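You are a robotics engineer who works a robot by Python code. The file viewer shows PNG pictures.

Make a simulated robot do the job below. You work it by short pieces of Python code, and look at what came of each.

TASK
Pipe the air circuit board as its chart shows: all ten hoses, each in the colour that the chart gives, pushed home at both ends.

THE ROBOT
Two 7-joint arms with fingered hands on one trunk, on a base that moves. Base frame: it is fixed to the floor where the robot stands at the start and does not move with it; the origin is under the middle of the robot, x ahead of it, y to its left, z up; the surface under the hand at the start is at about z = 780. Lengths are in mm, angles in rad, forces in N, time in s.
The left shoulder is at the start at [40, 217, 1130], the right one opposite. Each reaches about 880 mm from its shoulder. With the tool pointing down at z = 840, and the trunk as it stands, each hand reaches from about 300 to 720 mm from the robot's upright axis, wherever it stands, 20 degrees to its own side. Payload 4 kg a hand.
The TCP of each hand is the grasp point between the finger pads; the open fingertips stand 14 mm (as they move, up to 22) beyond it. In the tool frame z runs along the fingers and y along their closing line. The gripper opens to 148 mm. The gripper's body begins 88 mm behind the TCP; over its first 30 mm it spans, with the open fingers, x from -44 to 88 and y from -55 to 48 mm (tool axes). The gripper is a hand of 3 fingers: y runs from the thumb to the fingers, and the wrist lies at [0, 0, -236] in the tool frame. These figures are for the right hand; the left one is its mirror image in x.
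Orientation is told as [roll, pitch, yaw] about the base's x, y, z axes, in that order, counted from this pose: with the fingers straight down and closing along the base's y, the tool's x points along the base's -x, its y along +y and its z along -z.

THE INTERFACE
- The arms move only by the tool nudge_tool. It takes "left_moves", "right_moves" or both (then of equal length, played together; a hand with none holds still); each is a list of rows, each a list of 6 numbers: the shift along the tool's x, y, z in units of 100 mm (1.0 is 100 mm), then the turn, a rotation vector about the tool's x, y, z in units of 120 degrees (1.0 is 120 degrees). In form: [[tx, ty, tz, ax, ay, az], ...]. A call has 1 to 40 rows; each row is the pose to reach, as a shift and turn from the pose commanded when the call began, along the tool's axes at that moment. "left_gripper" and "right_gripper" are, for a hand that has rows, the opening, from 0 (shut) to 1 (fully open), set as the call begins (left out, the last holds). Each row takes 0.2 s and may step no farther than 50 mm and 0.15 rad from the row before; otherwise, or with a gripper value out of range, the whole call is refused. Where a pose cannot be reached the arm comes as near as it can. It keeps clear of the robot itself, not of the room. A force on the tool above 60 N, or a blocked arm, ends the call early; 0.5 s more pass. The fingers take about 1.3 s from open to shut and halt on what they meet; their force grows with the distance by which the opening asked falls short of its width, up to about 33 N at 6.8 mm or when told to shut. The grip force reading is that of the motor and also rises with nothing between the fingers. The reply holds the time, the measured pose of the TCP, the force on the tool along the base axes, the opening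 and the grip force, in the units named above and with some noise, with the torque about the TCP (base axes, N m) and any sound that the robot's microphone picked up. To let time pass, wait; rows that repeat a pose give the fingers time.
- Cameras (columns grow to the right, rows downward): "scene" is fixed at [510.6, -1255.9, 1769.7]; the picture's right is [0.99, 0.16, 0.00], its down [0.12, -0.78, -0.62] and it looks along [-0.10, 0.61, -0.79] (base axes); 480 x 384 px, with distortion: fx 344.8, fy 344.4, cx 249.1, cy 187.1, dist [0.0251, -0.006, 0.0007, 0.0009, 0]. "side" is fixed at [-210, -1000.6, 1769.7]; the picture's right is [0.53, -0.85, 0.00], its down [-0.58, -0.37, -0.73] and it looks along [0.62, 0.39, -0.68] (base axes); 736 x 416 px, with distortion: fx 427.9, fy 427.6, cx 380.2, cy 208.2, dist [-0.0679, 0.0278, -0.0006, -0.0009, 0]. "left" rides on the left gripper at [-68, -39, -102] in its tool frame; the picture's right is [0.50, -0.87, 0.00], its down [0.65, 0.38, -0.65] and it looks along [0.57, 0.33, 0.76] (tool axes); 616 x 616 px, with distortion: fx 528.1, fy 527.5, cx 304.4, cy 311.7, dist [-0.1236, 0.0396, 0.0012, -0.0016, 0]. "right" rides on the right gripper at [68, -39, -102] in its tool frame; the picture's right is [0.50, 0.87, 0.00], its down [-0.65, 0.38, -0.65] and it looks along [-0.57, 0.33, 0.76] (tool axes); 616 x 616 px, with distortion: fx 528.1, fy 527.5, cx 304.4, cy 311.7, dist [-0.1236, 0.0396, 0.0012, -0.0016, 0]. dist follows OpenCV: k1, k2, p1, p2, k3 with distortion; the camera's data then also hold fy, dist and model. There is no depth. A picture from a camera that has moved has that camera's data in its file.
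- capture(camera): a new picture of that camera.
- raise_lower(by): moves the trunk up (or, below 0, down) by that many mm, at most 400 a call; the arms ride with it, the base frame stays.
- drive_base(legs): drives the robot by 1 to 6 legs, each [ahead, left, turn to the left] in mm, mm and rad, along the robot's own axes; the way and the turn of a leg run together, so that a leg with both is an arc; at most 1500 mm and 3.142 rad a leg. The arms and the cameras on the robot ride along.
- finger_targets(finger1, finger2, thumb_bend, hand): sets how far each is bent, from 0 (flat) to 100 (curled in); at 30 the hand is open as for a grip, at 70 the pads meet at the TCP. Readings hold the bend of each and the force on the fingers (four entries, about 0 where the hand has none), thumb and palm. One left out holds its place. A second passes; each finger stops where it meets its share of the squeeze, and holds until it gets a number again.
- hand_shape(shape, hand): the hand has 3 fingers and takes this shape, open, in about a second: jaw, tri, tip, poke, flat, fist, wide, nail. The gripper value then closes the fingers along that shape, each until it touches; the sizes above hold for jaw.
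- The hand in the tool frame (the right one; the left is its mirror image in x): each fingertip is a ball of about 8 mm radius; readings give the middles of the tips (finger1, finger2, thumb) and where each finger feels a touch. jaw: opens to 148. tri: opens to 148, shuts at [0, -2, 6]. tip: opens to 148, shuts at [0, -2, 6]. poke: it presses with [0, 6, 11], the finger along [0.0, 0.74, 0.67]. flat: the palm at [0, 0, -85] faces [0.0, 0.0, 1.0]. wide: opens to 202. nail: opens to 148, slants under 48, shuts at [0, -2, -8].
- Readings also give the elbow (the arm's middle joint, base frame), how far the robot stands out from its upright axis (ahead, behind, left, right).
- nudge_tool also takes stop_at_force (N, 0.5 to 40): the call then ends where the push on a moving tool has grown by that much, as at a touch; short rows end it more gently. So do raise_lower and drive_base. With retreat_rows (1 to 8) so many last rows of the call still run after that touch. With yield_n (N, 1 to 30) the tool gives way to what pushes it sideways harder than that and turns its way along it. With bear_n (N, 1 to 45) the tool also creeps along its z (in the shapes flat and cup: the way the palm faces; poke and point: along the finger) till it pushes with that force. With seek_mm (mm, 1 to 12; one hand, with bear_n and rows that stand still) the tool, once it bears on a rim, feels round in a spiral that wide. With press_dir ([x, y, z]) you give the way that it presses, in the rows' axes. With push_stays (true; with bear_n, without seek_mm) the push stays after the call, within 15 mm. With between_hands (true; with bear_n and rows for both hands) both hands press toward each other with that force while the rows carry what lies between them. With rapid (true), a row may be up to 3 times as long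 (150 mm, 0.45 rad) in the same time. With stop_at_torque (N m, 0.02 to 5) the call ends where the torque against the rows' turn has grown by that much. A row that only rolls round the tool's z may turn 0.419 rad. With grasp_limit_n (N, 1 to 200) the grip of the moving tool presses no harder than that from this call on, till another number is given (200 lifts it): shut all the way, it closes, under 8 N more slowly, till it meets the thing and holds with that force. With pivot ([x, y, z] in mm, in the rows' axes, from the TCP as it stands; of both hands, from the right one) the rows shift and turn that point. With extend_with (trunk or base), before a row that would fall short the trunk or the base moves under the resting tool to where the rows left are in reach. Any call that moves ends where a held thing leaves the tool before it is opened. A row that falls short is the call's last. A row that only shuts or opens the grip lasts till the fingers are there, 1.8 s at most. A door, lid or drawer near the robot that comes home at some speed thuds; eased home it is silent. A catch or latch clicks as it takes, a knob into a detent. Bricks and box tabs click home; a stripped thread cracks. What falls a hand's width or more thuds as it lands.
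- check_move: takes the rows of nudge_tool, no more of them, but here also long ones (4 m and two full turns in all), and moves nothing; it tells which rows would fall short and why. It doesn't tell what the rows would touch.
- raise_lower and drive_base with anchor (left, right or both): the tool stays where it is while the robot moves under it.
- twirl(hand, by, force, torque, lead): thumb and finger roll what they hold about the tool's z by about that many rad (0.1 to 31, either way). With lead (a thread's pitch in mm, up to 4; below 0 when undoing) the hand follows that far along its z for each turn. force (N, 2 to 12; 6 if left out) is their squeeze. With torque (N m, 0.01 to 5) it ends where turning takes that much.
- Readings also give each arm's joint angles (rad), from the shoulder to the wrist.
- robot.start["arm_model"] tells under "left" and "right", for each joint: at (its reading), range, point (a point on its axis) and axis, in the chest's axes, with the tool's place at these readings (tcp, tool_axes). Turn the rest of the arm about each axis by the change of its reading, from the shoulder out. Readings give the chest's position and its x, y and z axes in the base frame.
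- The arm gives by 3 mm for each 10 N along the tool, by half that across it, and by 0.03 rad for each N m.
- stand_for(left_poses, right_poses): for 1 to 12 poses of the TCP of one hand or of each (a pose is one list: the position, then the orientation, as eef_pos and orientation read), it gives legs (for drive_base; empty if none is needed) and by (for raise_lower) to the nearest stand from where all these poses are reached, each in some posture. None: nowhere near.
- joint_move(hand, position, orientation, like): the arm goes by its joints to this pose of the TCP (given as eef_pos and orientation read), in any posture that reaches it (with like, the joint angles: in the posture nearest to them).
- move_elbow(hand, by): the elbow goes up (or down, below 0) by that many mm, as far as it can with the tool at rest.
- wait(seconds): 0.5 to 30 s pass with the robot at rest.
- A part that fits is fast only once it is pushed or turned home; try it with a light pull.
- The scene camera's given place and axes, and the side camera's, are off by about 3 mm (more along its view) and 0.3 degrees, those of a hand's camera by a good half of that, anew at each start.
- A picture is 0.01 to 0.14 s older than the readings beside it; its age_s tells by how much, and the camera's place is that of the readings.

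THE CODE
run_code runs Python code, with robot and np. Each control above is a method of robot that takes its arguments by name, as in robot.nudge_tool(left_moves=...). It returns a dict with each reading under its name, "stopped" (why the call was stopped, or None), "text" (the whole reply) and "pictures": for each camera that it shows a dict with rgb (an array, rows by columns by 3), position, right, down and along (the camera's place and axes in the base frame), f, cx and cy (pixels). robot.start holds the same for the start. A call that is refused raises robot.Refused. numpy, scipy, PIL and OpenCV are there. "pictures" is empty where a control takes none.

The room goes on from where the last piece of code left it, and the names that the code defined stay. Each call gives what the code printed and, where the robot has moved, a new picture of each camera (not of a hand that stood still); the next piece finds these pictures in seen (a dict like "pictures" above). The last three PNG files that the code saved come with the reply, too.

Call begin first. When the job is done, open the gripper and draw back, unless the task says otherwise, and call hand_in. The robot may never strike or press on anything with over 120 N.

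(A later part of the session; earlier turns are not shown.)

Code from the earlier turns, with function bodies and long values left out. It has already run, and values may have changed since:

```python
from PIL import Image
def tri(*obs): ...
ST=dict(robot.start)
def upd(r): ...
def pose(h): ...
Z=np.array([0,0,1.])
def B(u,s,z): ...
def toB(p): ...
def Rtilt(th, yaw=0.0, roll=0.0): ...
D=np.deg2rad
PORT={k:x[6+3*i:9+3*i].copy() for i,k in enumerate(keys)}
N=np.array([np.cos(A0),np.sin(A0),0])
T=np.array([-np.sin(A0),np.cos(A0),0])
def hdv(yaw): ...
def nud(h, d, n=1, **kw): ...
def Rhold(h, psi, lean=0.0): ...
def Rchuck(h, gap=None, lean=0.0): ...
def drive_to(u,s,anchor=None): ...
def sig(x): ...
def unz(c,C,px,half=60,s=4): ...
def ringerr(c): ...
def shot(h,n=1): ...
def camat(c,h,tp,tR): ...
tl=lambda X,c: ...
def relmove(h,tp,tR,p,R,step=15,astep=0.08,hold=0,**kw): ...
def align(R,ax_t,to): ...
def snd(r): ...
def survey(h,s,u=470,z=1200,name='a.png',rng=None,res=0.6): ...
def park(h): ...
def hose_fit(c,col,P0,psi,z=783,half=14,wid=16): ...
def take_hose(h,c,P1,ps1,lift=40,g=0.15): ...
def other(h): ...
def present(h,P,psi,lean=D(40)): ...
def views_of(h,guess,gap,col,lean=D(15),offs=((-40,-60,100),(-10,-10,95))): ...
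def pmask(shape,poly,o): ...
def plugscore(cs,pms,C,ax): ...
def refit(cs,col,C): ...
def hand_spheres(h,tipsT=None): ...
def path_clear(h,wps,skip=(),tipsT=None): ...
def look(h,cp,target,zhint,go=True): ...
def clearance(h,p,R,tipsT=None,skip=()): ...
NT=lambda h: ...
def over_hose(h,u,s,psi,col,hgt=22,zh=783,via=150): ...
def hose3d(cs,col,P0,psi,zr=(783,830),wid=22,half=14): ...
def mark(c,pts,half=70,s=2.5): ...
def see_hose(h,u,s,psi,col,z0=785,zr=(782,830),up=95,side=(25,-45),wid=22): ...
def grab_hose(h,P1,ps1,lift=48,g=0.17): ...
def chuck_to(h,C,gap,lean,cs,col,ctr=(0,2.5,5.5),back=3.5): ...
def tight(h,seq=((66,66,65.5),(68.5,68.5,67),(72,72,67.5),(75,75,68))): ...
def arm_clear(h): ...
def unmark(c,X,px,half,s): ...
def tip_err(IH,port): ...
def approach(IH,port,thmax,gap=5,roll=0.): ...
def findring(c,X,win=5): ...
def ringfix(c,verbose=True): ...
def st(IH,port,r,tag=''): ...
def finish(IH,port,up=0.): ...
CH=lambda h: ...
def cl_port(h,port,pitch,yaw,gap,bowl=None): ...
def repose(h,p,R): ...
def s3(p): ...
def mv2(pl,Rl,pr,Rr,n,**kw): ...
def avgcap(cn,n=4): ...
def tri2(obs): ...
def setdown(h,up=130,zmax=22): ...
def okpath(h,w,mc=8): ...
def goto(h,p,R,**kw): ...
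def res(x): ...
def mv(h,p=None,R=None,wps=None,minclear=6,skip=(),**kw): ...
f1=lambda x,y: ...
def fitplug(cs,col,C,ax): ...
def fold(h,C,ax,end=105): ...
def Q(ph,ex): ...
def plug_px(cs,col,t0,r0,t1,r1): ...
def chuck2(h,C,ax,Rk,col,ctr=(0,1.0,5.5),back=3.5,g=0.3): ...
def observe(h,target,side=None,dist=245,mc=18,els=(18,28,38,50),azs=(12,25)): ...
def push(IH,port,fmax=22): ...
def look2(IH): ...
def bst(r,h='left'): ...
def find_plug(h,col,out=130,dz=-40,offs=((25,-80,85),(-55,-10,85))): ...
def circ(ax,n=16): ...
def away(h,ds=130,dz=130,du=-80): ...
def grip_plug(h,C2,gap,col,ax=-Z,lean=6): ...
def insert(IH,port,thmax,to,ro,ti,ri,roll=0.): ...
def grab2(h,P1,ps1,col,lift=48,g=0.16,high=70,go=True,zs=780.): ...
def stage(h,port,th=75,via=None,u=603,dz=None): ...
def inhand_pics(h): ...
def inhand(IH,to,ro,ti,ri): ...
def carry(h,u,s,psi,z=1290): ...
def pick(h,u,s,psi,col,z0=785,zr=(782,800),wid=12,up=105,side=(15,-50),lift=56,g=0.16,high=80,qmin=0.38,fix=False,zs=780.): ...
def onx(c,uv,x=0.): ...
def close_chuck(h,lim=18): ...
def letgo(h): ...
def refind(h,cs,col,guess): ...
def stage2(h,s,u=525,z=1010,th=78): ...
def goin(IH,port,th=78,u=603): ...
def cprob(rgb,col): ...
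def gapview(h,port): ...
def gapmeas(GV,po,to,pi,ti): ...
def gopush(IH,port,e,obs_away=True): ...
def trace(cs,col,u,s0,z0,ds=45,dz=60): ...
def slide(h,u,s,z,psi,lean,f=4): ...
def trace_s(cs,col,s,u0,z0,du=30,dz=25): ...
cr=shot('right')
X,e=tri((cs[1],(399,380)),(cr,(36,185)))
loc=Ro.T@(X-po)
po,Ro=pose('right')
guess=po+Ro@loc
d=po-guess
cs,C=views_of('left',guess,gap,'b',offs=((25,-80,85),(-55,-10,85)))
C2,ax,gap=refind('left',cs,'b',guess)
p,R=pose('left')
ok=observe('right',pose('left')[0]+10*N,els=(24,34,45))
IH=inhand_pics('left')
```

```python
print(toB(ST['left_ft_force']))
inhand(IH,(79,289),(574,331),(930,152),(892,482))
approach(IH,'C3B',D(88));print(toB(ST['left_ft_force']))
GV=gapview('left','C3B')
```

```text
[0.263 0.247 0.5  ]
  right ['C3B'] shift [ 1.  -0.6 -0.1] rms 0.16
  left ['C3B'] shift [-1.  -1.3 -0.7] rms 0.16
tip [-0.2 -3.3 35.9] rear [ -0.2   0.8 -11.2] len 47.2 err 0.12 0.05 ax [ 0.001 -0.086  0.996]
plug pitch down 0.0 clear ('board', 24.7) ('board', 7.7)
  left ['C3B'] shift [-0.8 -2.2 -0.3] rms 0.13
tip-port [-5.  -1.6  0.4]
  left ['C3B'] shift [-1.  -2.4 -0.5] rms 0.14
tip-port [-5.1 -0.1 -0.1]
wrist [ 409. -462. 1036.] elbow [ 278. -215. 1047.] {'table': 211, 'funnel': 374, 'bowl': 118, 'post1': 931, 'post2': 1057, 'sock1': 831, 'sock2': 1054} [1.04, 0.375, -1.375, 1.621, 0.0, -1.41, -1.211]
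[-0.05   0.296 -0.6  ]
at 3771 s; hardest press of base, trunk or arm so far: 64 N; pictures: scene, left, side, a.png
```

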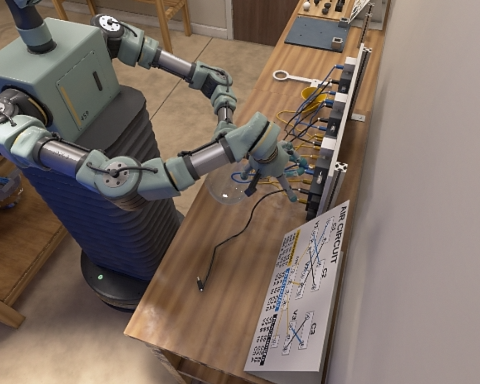

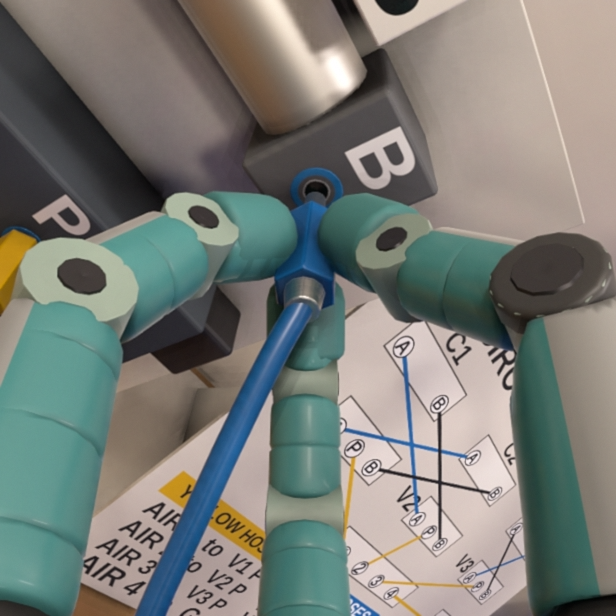

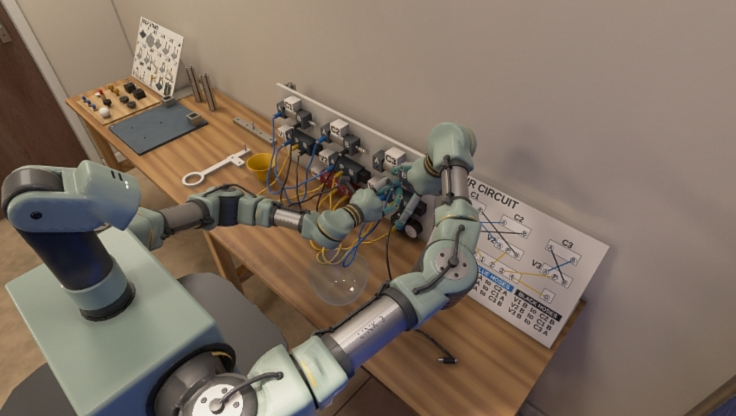

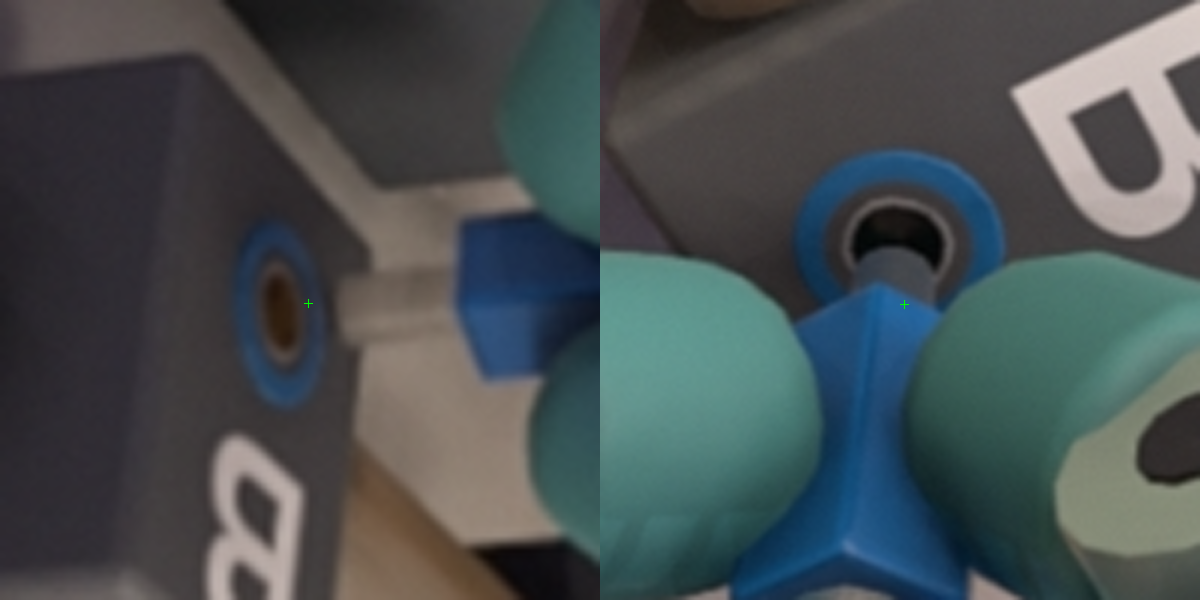

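```python
e=gapmeas(GV,(281,314),(340,310),(900,245),(895,277))
print(gopush(IH,'C3B',e))
```

```text
tip-port direct [-5.2  0.3  0.1] [0.72, 0.72] [0.79, 0.79]
enter [2.4 0.9 1.5] F [-0.5 -0.2 -0.8] ff [16.3, 16.1, 15.8]  
push [4.8 1.6 0.2] F [-3.  -1.2  0. ] ff [16.4, 16.2, 16.3]  
push [5.9 2.3 0.4] F [-3.5  0.8 -0.1] ff [17.1, 16.2, 16.4]  
push [7.  1.7 0.9] F [-3.7 -0.3 -0.5] ff [16.7, 16.4, 16.4]  
push [ 7.3  1.4 -0.5] F [-5.6  0.4  0.5] ff [17.0, 16.6, 17.1]  
push [ 8.2  1.5 -0.4] F [-7.4  0.7 -0.5] ff [17.7, 17.2, 17.5]  
push [10.1  0.3  0.8] F [-10.7   1.4   0.3] ff [18.4, 17.8, 18.0]  
push [13.6  2.4  1. ] F [-9.   1.   0.5] ff [18.6, 17.8, 18.3] snap 
True
unload [13.4  2.3  1.3] F [ 0.9 -0.3 -0.8] ff [17.1, 17.0, 16.6]  
pull [13.2  2.5  1.4] F [ 4.   0.3 -1.2] ff [16.3, 16.6, 16.1]  
HELD

True
at 3786 s; hardest press of base, trunk or arm so far: 64 N; pictures: scene, right, left, side, a.png
```

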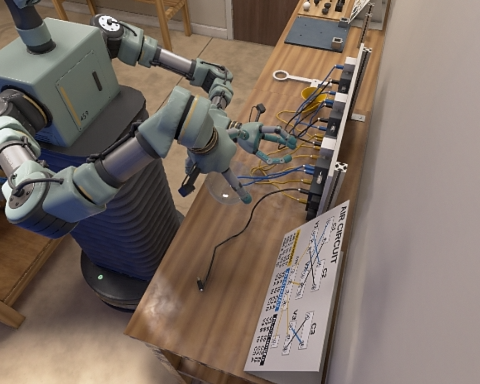

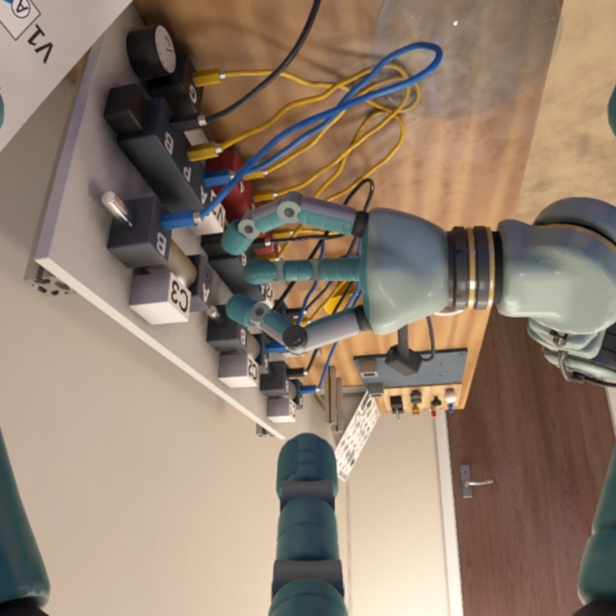

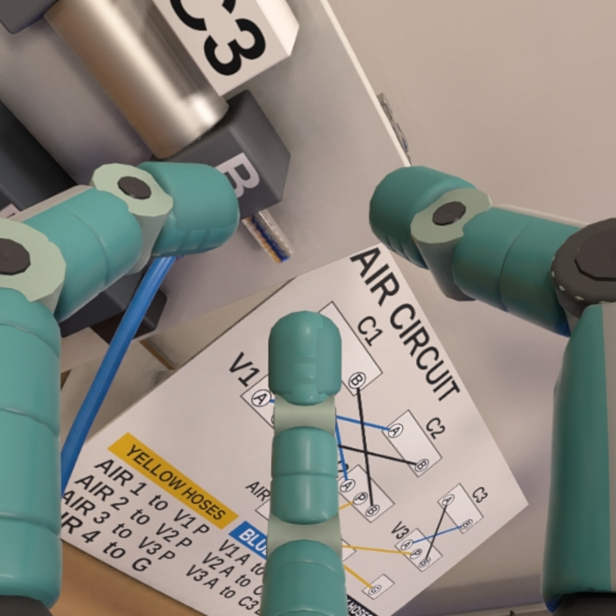

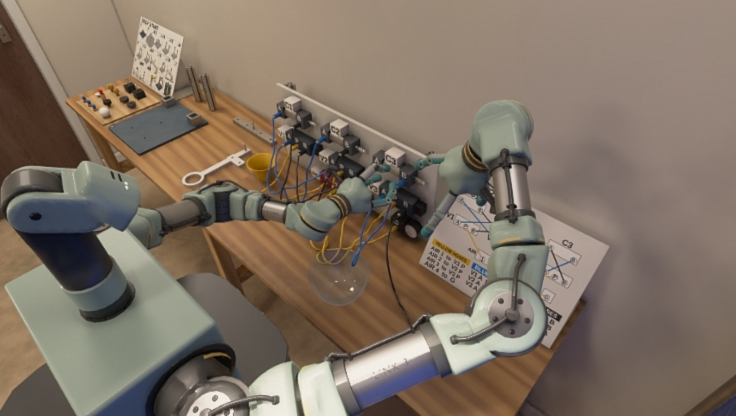

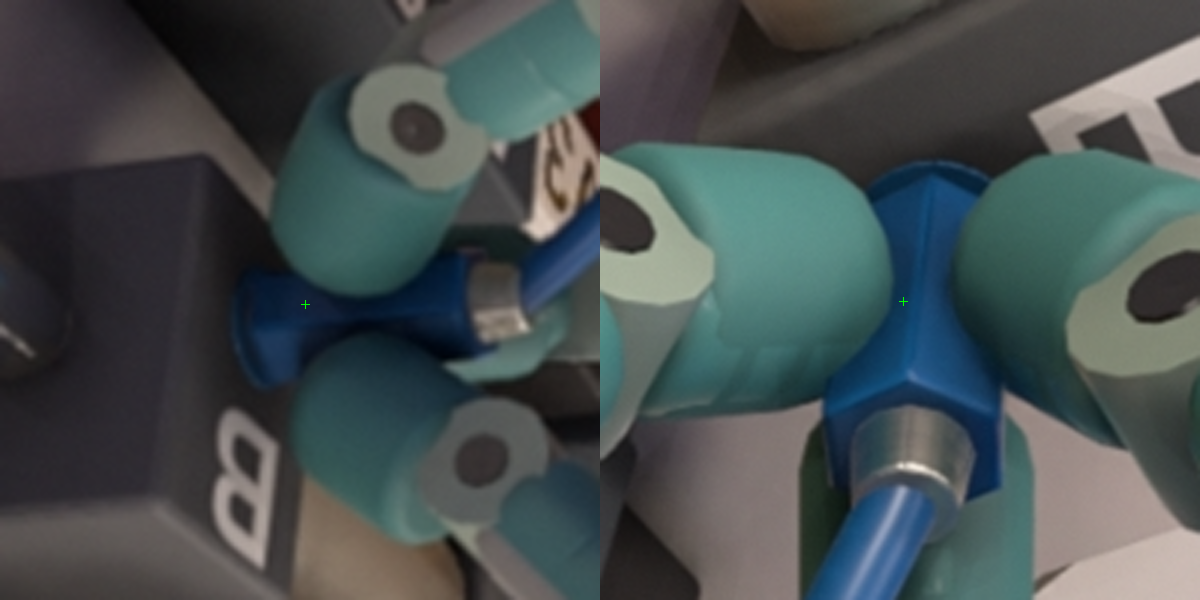

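```python
p,R=pose('left');mv('left',p-80*N+20*Z,R)
goto('right',B(380,-880,1130),Rchuck('right',D(100),D(15)))
goto('left',B(440,-520,1110),Rhold('left',D(-80),D(10)))
drive_to(-62,-615);arm_clear('right')
upd(robot.hand_shape(shape='nail',hand='left'))
Rg=Rhold('left',D(-85));Pg=B(453,-712,790);css=[]
for d in (45,-35):
    mv('left',Pg+135*Z+Rg[:,1]*d-hdv(D(-85))[0]*35,Rg,hold=2);css.append(shot('left'))
Image.fromarray(np.hstack([c['rgb'] for c in css])).save('a.png')
for s in (-640,-660,-680,-695,-710,-725,-740,-770,-800):
    print(s,trace_s(css,'k',s,465,800,40,30))
```

```text
base (array([ -59.46 , -614.459]), np.float64(0.007545802772877197)) None
wrist [  396. -1015.  1359.] elbow [  157. -1148.  1283.] {'table': 485, 'funnel': 1141, 'bowl': 624, 'post1': 1703, 'post2': 1837, 'sock1': 1647, 'sock2': 1878} [1.862, 1.131, -1.543, 1.731, 2.704, -2.119, -0.335]
-640 []
-660 []
-680 [(457, 804)]
-695 [(451, 807)]
-710 [(453, 807)]
-725 [(455, 807)]
-740 [(458, 807)]
-770 []
-800 [(447, 800), (457, 808)]
at 3800 s; hardest press of base, trunk or arm so far: 64 N; pictures: scene, right, left, side, a.png
```

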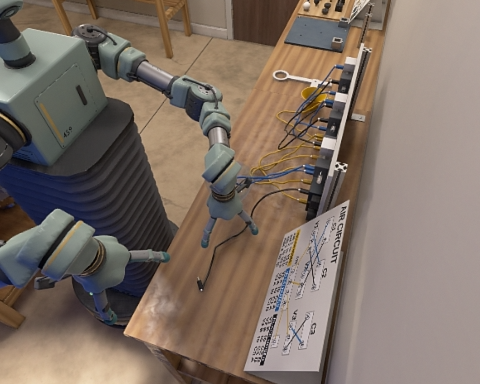

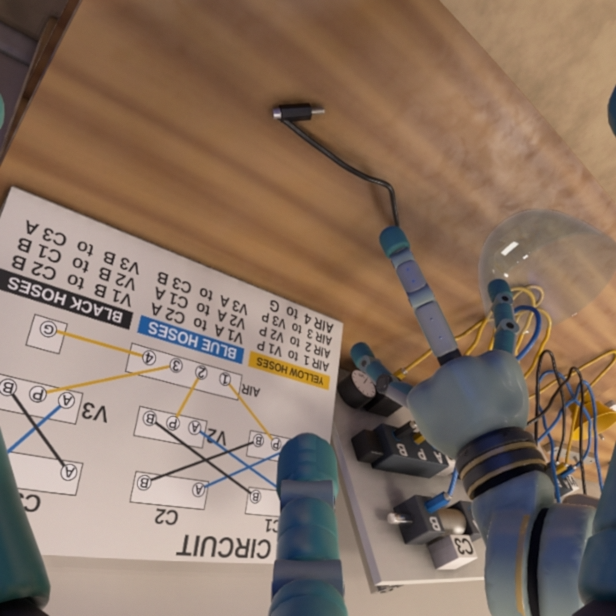

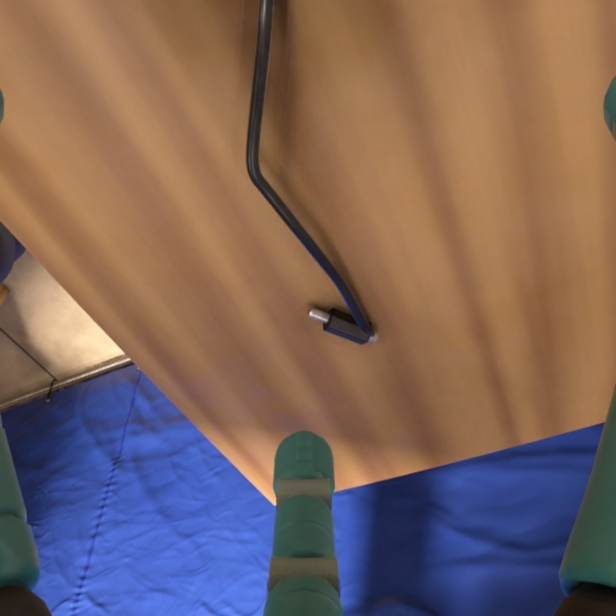

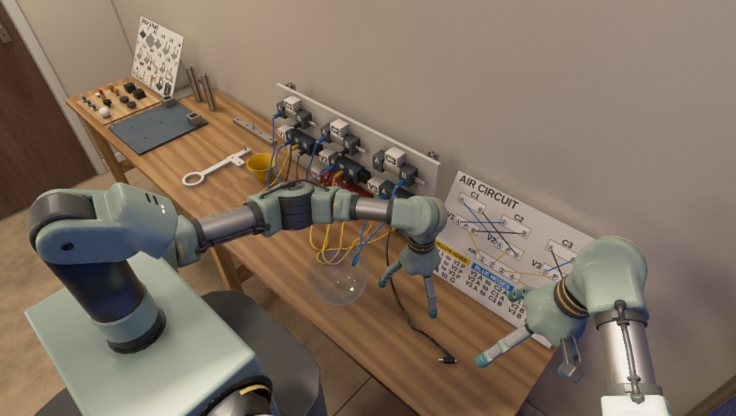

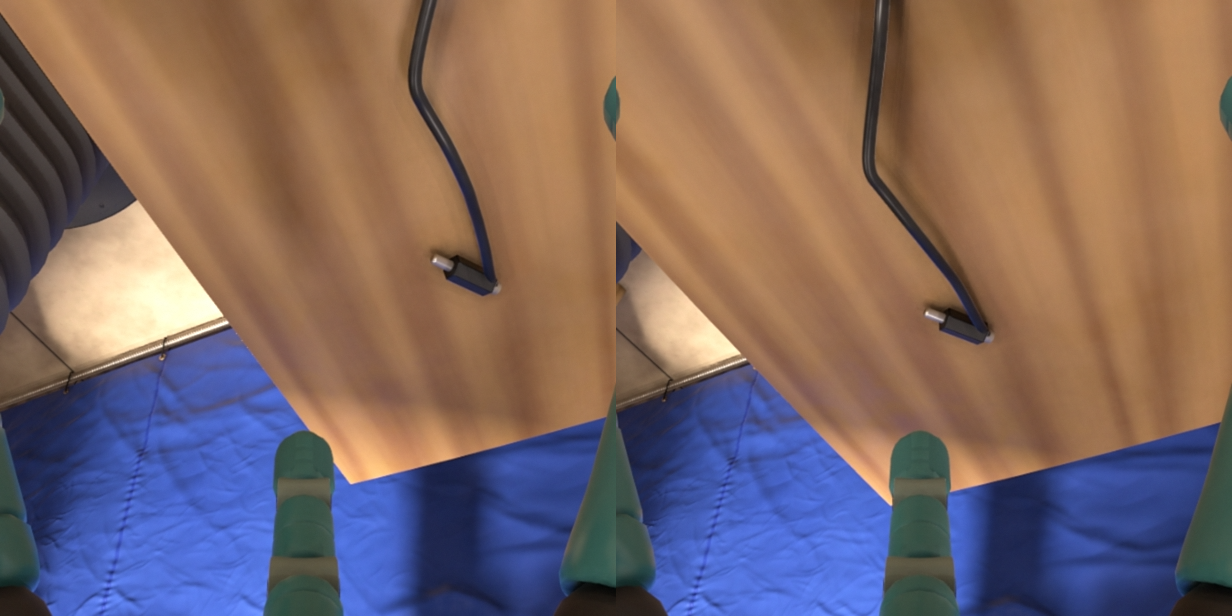

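```python
P1,ps1,pit,q=hose3d(css,'kd',B(453.5,-712,807),D(-82),(800,815),8);print(toB(P1),np.rad2deg(ps1),np.rad2deg(pit),q)
P1=B(453.5,-712,808) if abs(P1[2]-807)>4 else P1+1.0*Z
ok=grab2('left',P1,D(-83),'k',lift=56,g=0.16,high=70);print(ok)
```

```text
[ 453.53  -711.996  807.733] -79.81176820546962 -0.4274196645822453 0.5610787166938
fine [ 0.4  0.  -0. ] 0.81 air
shut w 0.0 [73.0, 73.0, 63.0] z 802.0
lifted w 0.0 [73.0, 73.0, 63.0] None [] HELD
True
at 3812 s; hardest press of base, trunk or arm so far: 64 N; pictures: scene, left, side, b.png
```

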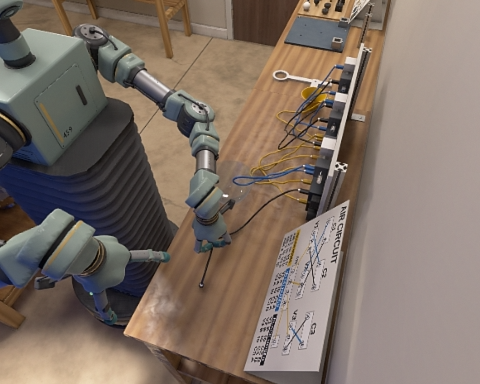

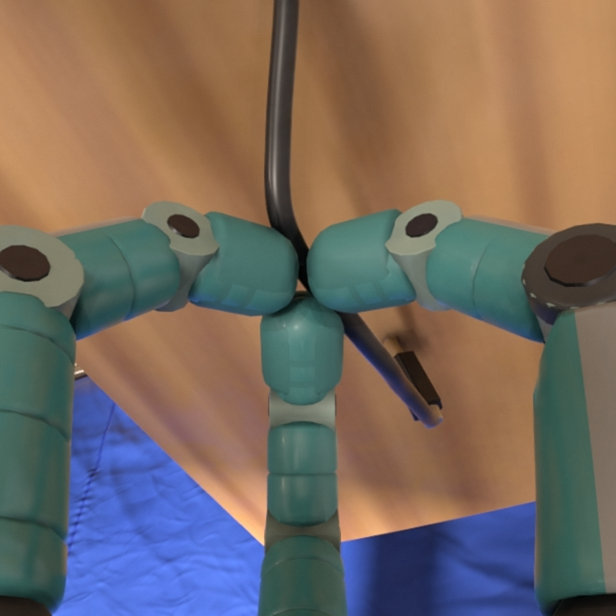

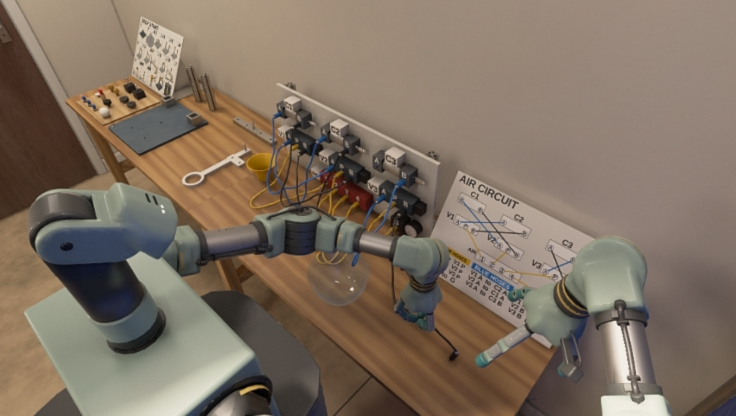

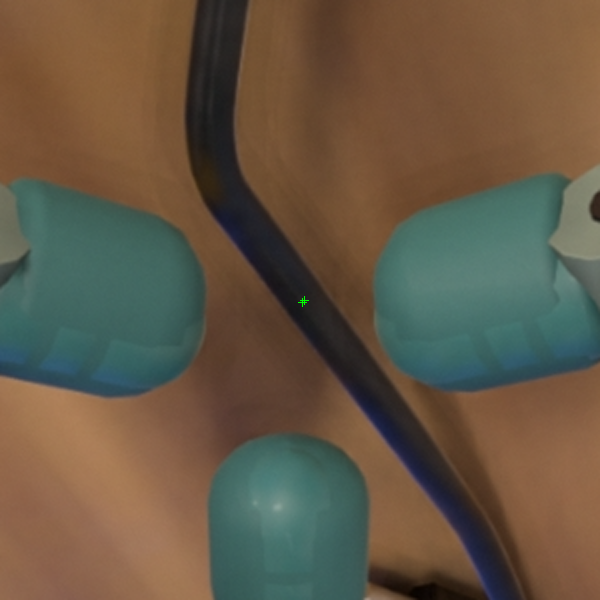

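```python
p,R=pose('left');mv('left',p+60*Z+15*T,R,step=12)
present('left',B(470,-660,990),D(-85),lean=D(36))
drive_to(-62,-560,anchor='left')
upd(robot.wait(seconds=1.5))
cs,C,C2,ax,gap=find_plug('right','kd',out=115,dz=-10);arm_clear('right')
```

```text
base (array([ -64.299, -563.354]), np.float64(0.008545802772877198)) None
plug [ 471.9 -772.9 1005.3] q 0.76
free fit [ 471.8 -773.2 1005.4] [ 0.013  0.017 -1.   ] 0.76 gap 91 out 113
wrist [ 429. -847. 1294.] elbow [  232. -1045.  1259.] {'table': 427, 'funnel': 959, 'bowl': 467, 'post1': 1522, 'post2': 1657, 'sock1': 1464, 'sock2': 1696} [1.679, 0.899, -1.51, 1.792, 2.405, -1.81, -0.18]
at 3827 s; hardest press of base, trunk or arm so far: 64 N; pictures: scene, right, left, side, a.png
```

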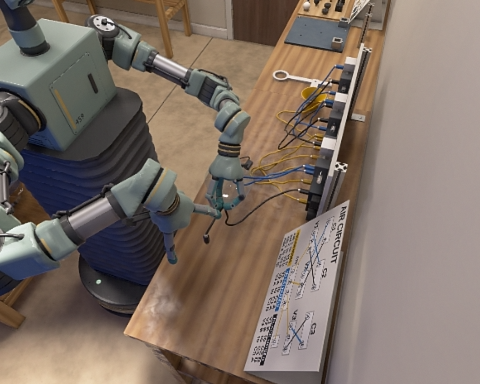

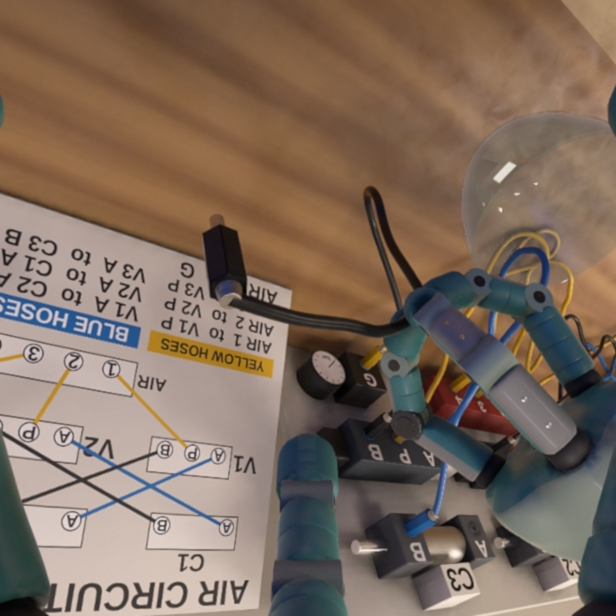

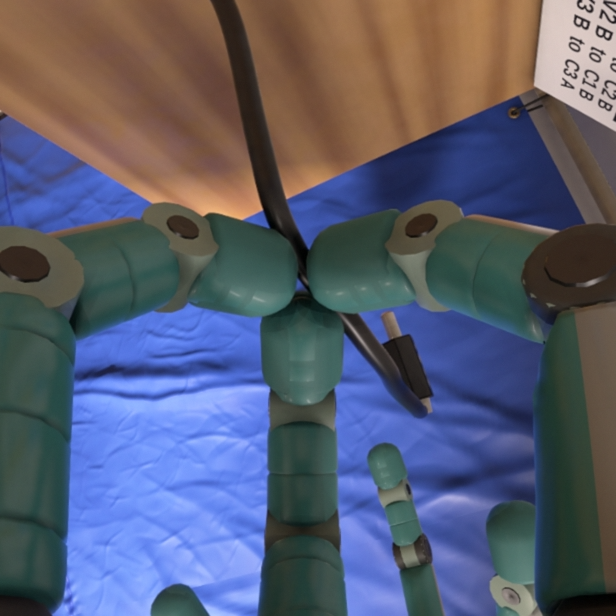

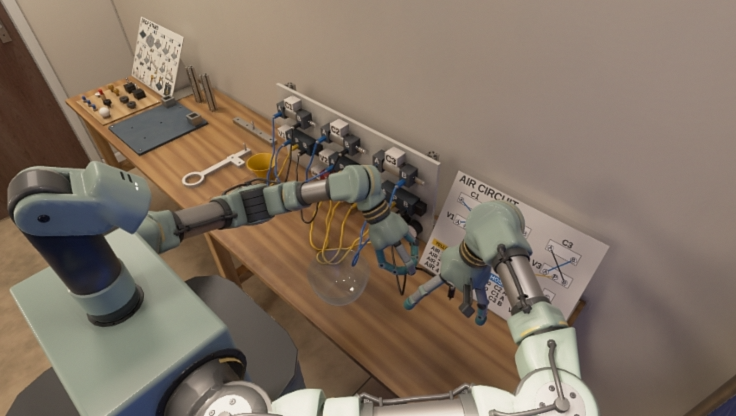

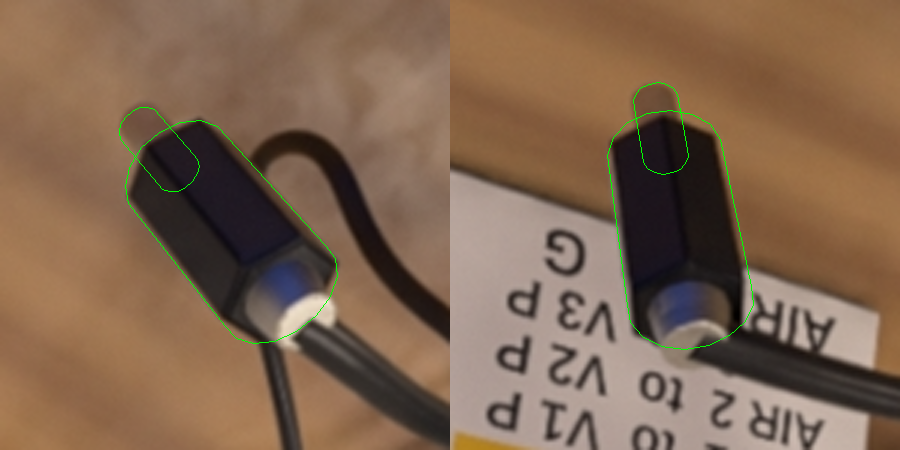

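```python
p,R=pose('right');mv('right',p+20*Z-10*T,R)
ok=grip_plug('right',C2,gap,'kd',lean=8);print(ok)
assert ok
mv('left',B(400,-380,1150),Rhold('left',D(-85),D(20)))
p,R=pose('right');mv('right',B(510,-650,1080),R,step=15)
drive_to(-62,-400,anchor='right')
mv('right',B(510,-560,1110),Rtilt(D(12)),step=15,astep=0.07)
drive_to(-62,-280,anchor='right')
print(toB(ST['right_ft_force']))
stage('right','C3A',th=75,via=-440);print(toB(ST['right_ft_force']))
```

```text
near shift [-1.1 -0.1] 0.77
4 [4.0, 4.0, 0.0, 0.0, 3.8, 0.0] 9.3
[15.4, 16.1, 0.0, 0.0, 15.6, 0.1] [[10.7, 5.9, 5.8], [-10.6, 7.3, 5.1], [-0.2, -9.9, 5.7]] 8.7
held 8.7 [15.6, 16.1, 0.0, 0.0, 15.8, 0.0]
True
base (array([ -62.15 , -395.171]), np.float64(0.006545802772877196)) None
base (array([ -61.448, -285.335]), np.float64(0.007545802772877197)) None
[ 0.313 -0.657 -1.2  ]
wrist [ 375. -366. 1100.] elbow [ 288. -633. 1092.] {'table': 257, 'funnel': 471, 'bowl': 172, 'post1': 1046, 'post2': 1179, 'sock1': 964, 'sock2': 1195} [1.107, 0.461, -1.386, 1.883, 0.38, -1.676, -1.211]
[0.131 0.428 0.   ]
at 3870 s; hardest press of base, trunk or arm so far: 64 N; pictures: scene, right, left, side, c.png, b.png
```

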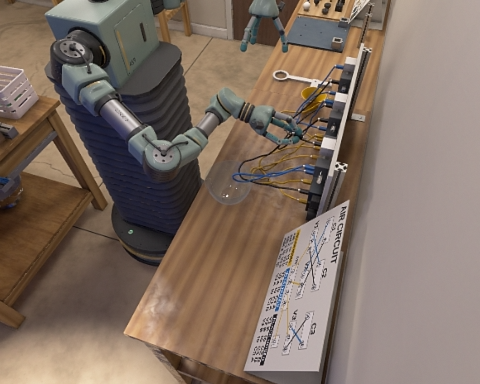

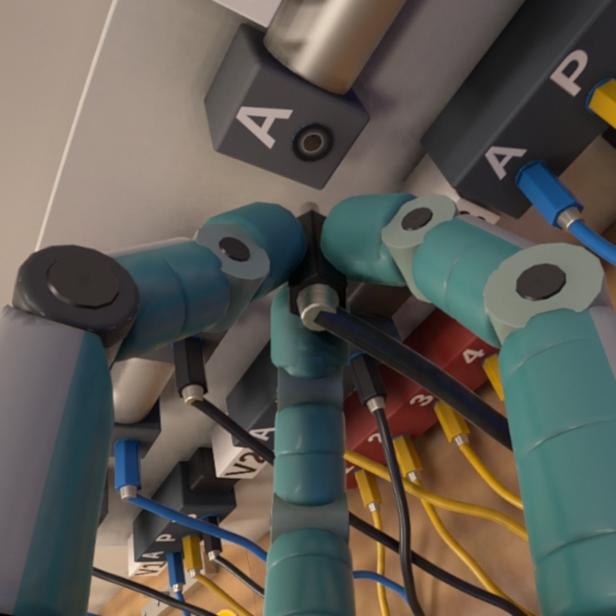

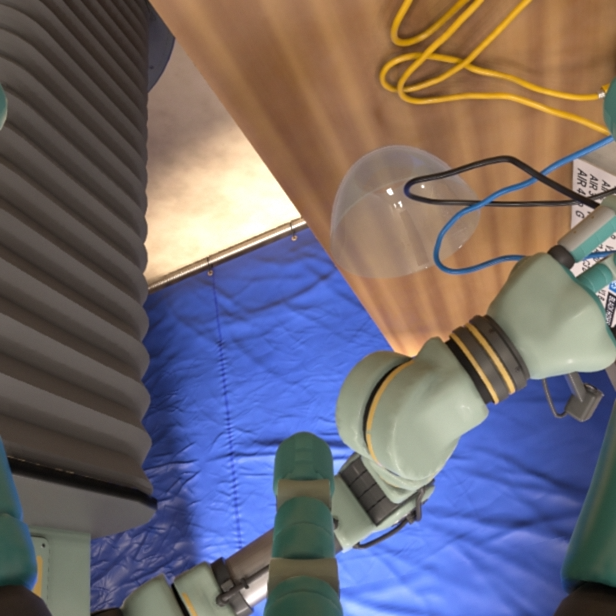

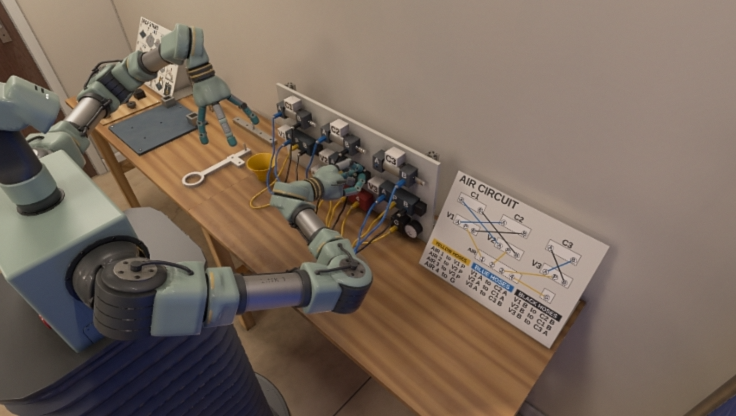

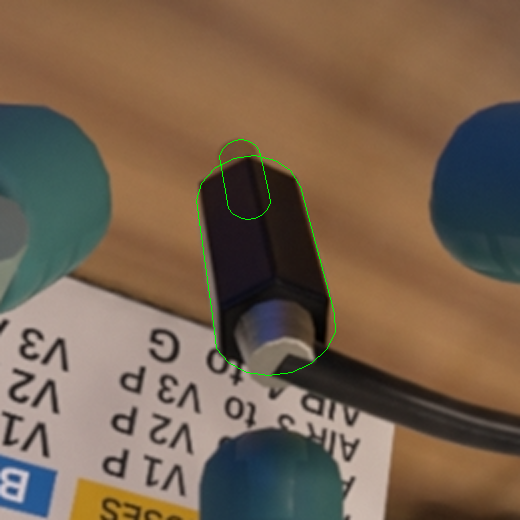

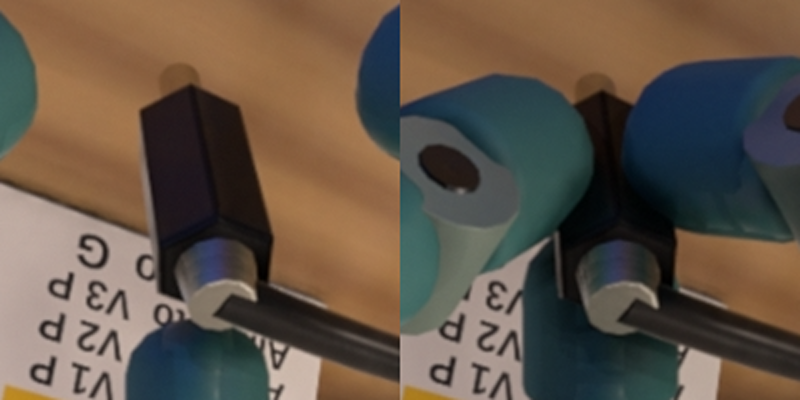

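```python
ok=observe('left',pose('right')[0]+10*N,els=(28,34,45))
IH=inhand_pics('right')
Image.fromarray(np.hstack([mark(IH['co'],[PORT['C3A']],50,6)[:600,:600],mark(IH['ci'],[PORT['C3A']],60,5)[:600,:600]])).save('b.png')
```

```text
observer el 28 az 12 [ 591. -261. 1087.]
wrist [ 572. -177. 1307.] elbow [ 341.  -25. 1242.] {'table': 406, 'funnel': 384, 'bowl': 443, 'post1': 771, 'post2': 891, 'sock1': 720, 'sock2': 922} [1.557, 0.18, -1.211, 0.923, 2.155, -1.878, -1.08]
at 3873 s; hardest press of base, trunk or arm so far: 64 N; pictures: scene, left, side, a.png, b.png
```

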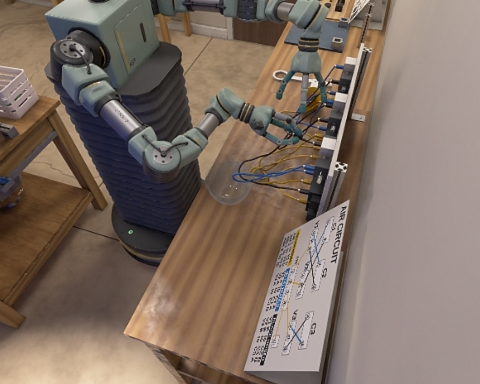

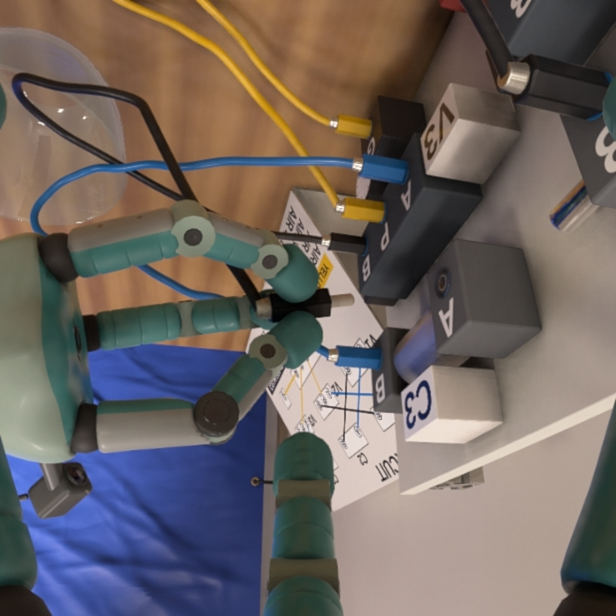

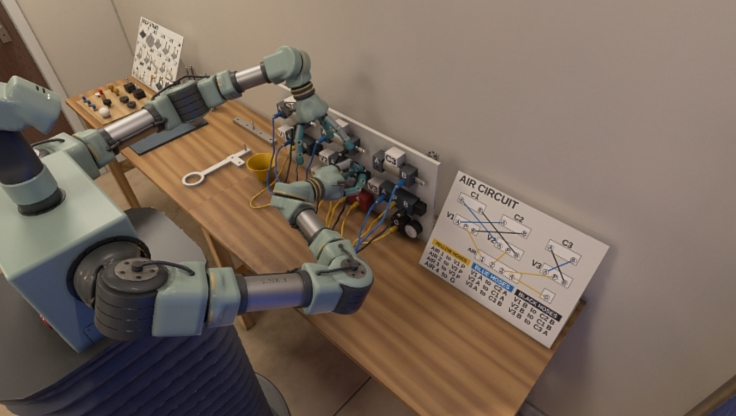

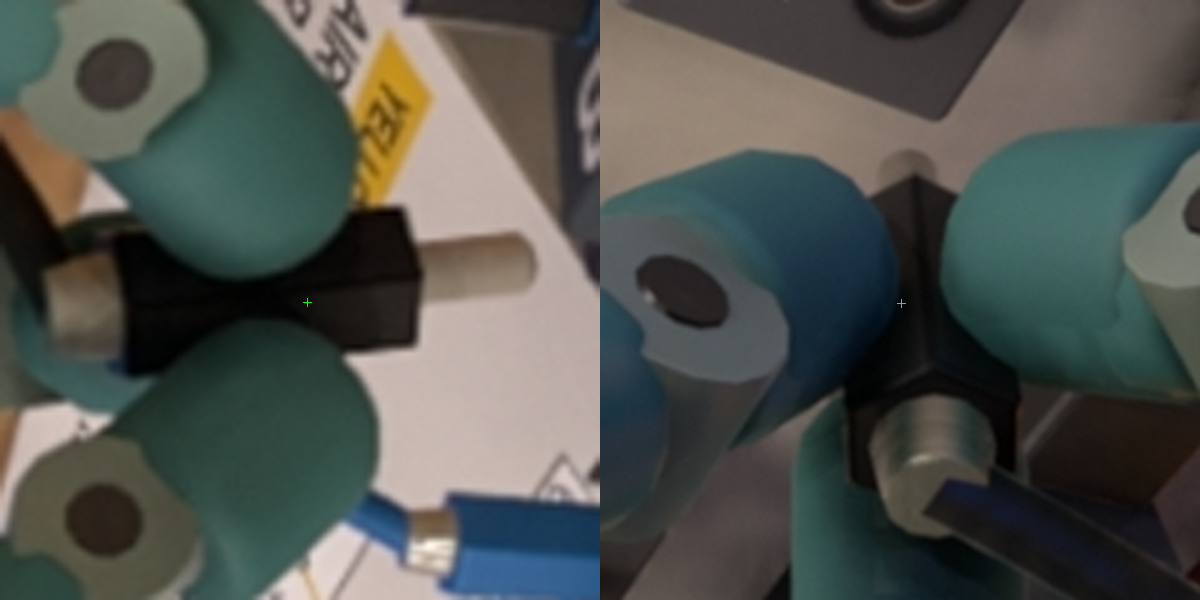

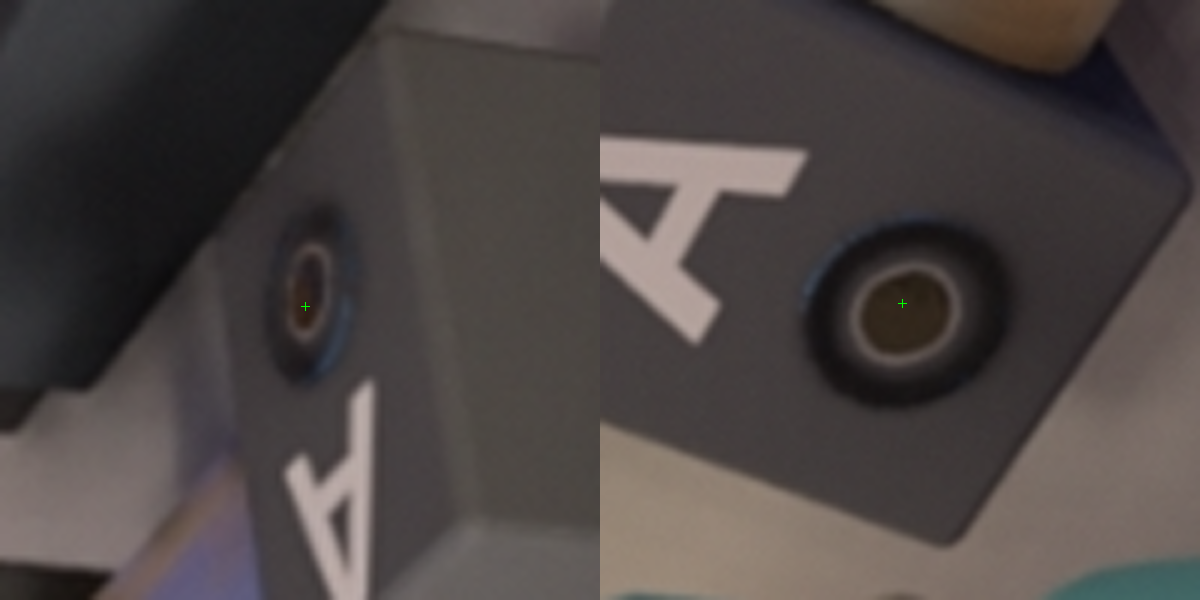

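```python
inhand(IH,(533,261),(47,310),(909,173),(938,496))
approach(IH,'C3A',D(88),gap=6)
GV=gapview('right','C3A')
```

```text
no rings
no rings
tip [-0.1  1.  35.7] rear [  0.5   2.9 -11.5] len 47.3 err 0.07 0.22 ax [-0.013 -0.041  0.999]
plug pitch down 0.0 clear ('board', 25.4) ('board', 7.4)
no rings
tip-port [-5.1  1.   1.7]
no rings
tip-port [-5.5  0.8 -0.1]
wrist [ 407. -360. 1027.] elbow [ 288. -611. 1072.] {'table': 202, 'funnel': 425, 'bowl': 112, 'post1': 1026, 'post2': 1160, 'sock1': 935, 'sock2': 1170} [1.063, 0.398, -1.485, 1.625, -0.035, -1.48, -1.059]
at 3877 s; hardest press of base, trunk or arm so far: 64 N; pictures: scene, right, side, a.png
```

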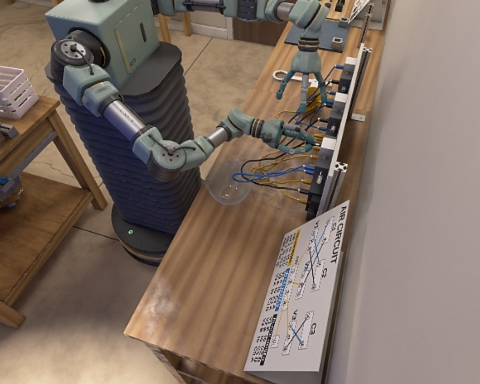

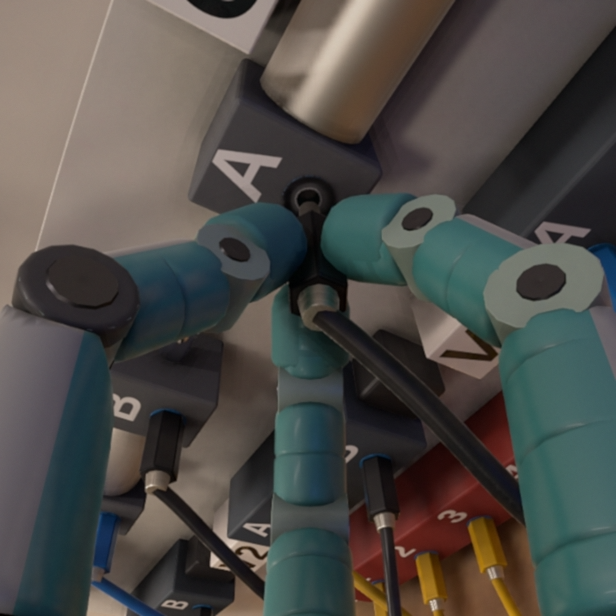

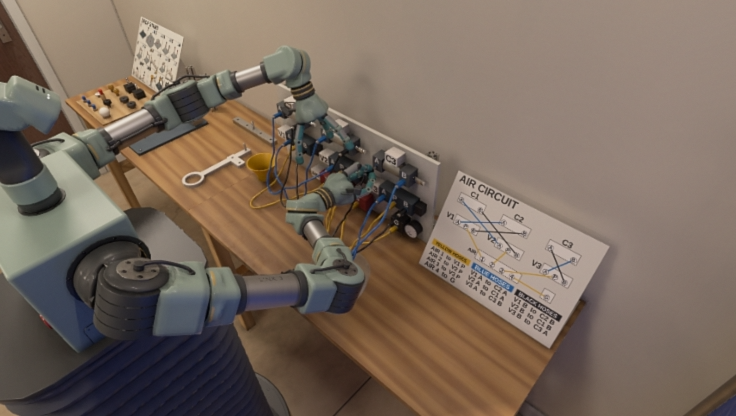

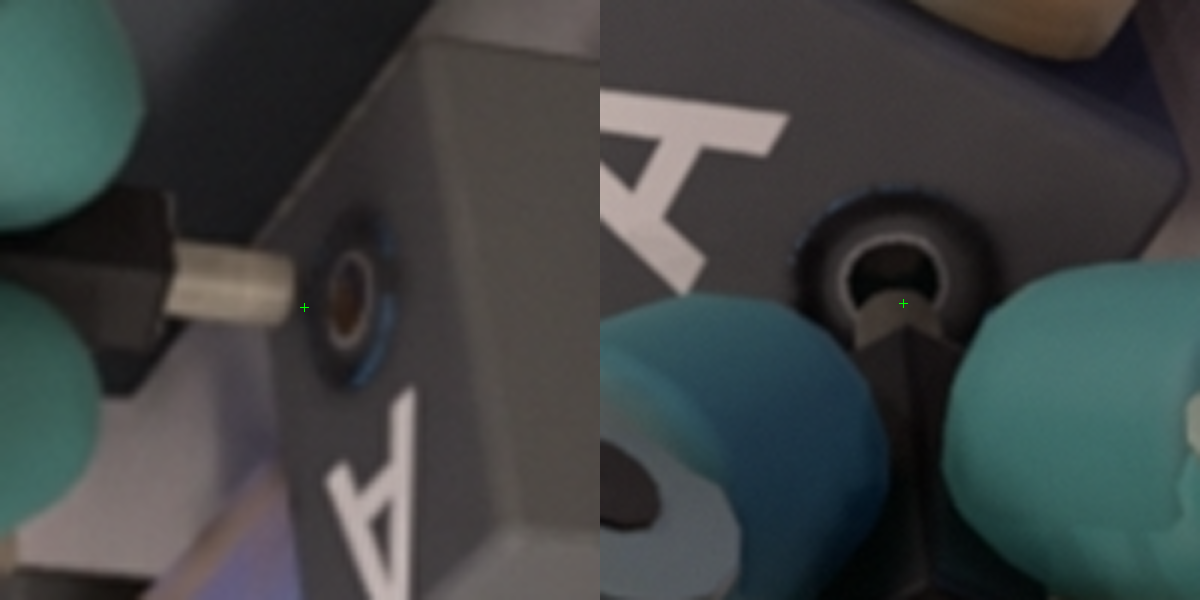

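```python
e=gapmeas(GV,(349,299),(291,291),(895,277),(897,323))
if np.hypot(e[1],e[2])>0.5:
    nud('right',-0.85*(e[1]*T+e[2]*Z),1);upd(robot.wait(seconds=0.5))
IH['e']=np.array([e[0],0,0.])
ok=push(IH,'C3A');look2(IH);print(ok)
```

```text
tip-port direct [-5.7  0.5  0. ] [0.61, 0.61] [0.4, 0.4]
enter [1.7 0.2 0.6] F [-0.8 -0.6 -0.4] ff [17.0, 16.6, 16.6]  
push [ 3.9  0.4 -0.3] F [-2.  -0.4 -0.2] ff [16.9, 16.7, 17.3]  
push [ 4.9  0.3 -0.6] F [-3.6 -0.6  0.3] ff [17.2, 17.0, 17.3]  
push [7.3 1.4 0.1] F [-3.9  0.1 -0.2] ff [17.1, 17.0, 17.4]  
push [7.5 0.9 0.5] F [-6.6  0.1 -0.6] ff [17.5, 17.3, 17.5]  
push [8.  0.9 0.4] F [-7.5 -0.2  0.7] ff [17.6, 17.4, 18.1]  
push [8.7 0.5 0.2] F [-9.7  0.6  0.3] ff [18.2, 17.6, 18.6]  
push [10.3  0.6 -0.8] F [-11.    0.3  -0.3] ff [18.6, 18.0, 19.4]  
push [13.1  1.1  0.1] F [-8.8 -0.5  1.2] ff [18.3, 17.6, 19.5] snap 
True
at 3883 s; hardest press of base, trunk or arm so far: 64 N; pictures: scene, right, side, a.png
```

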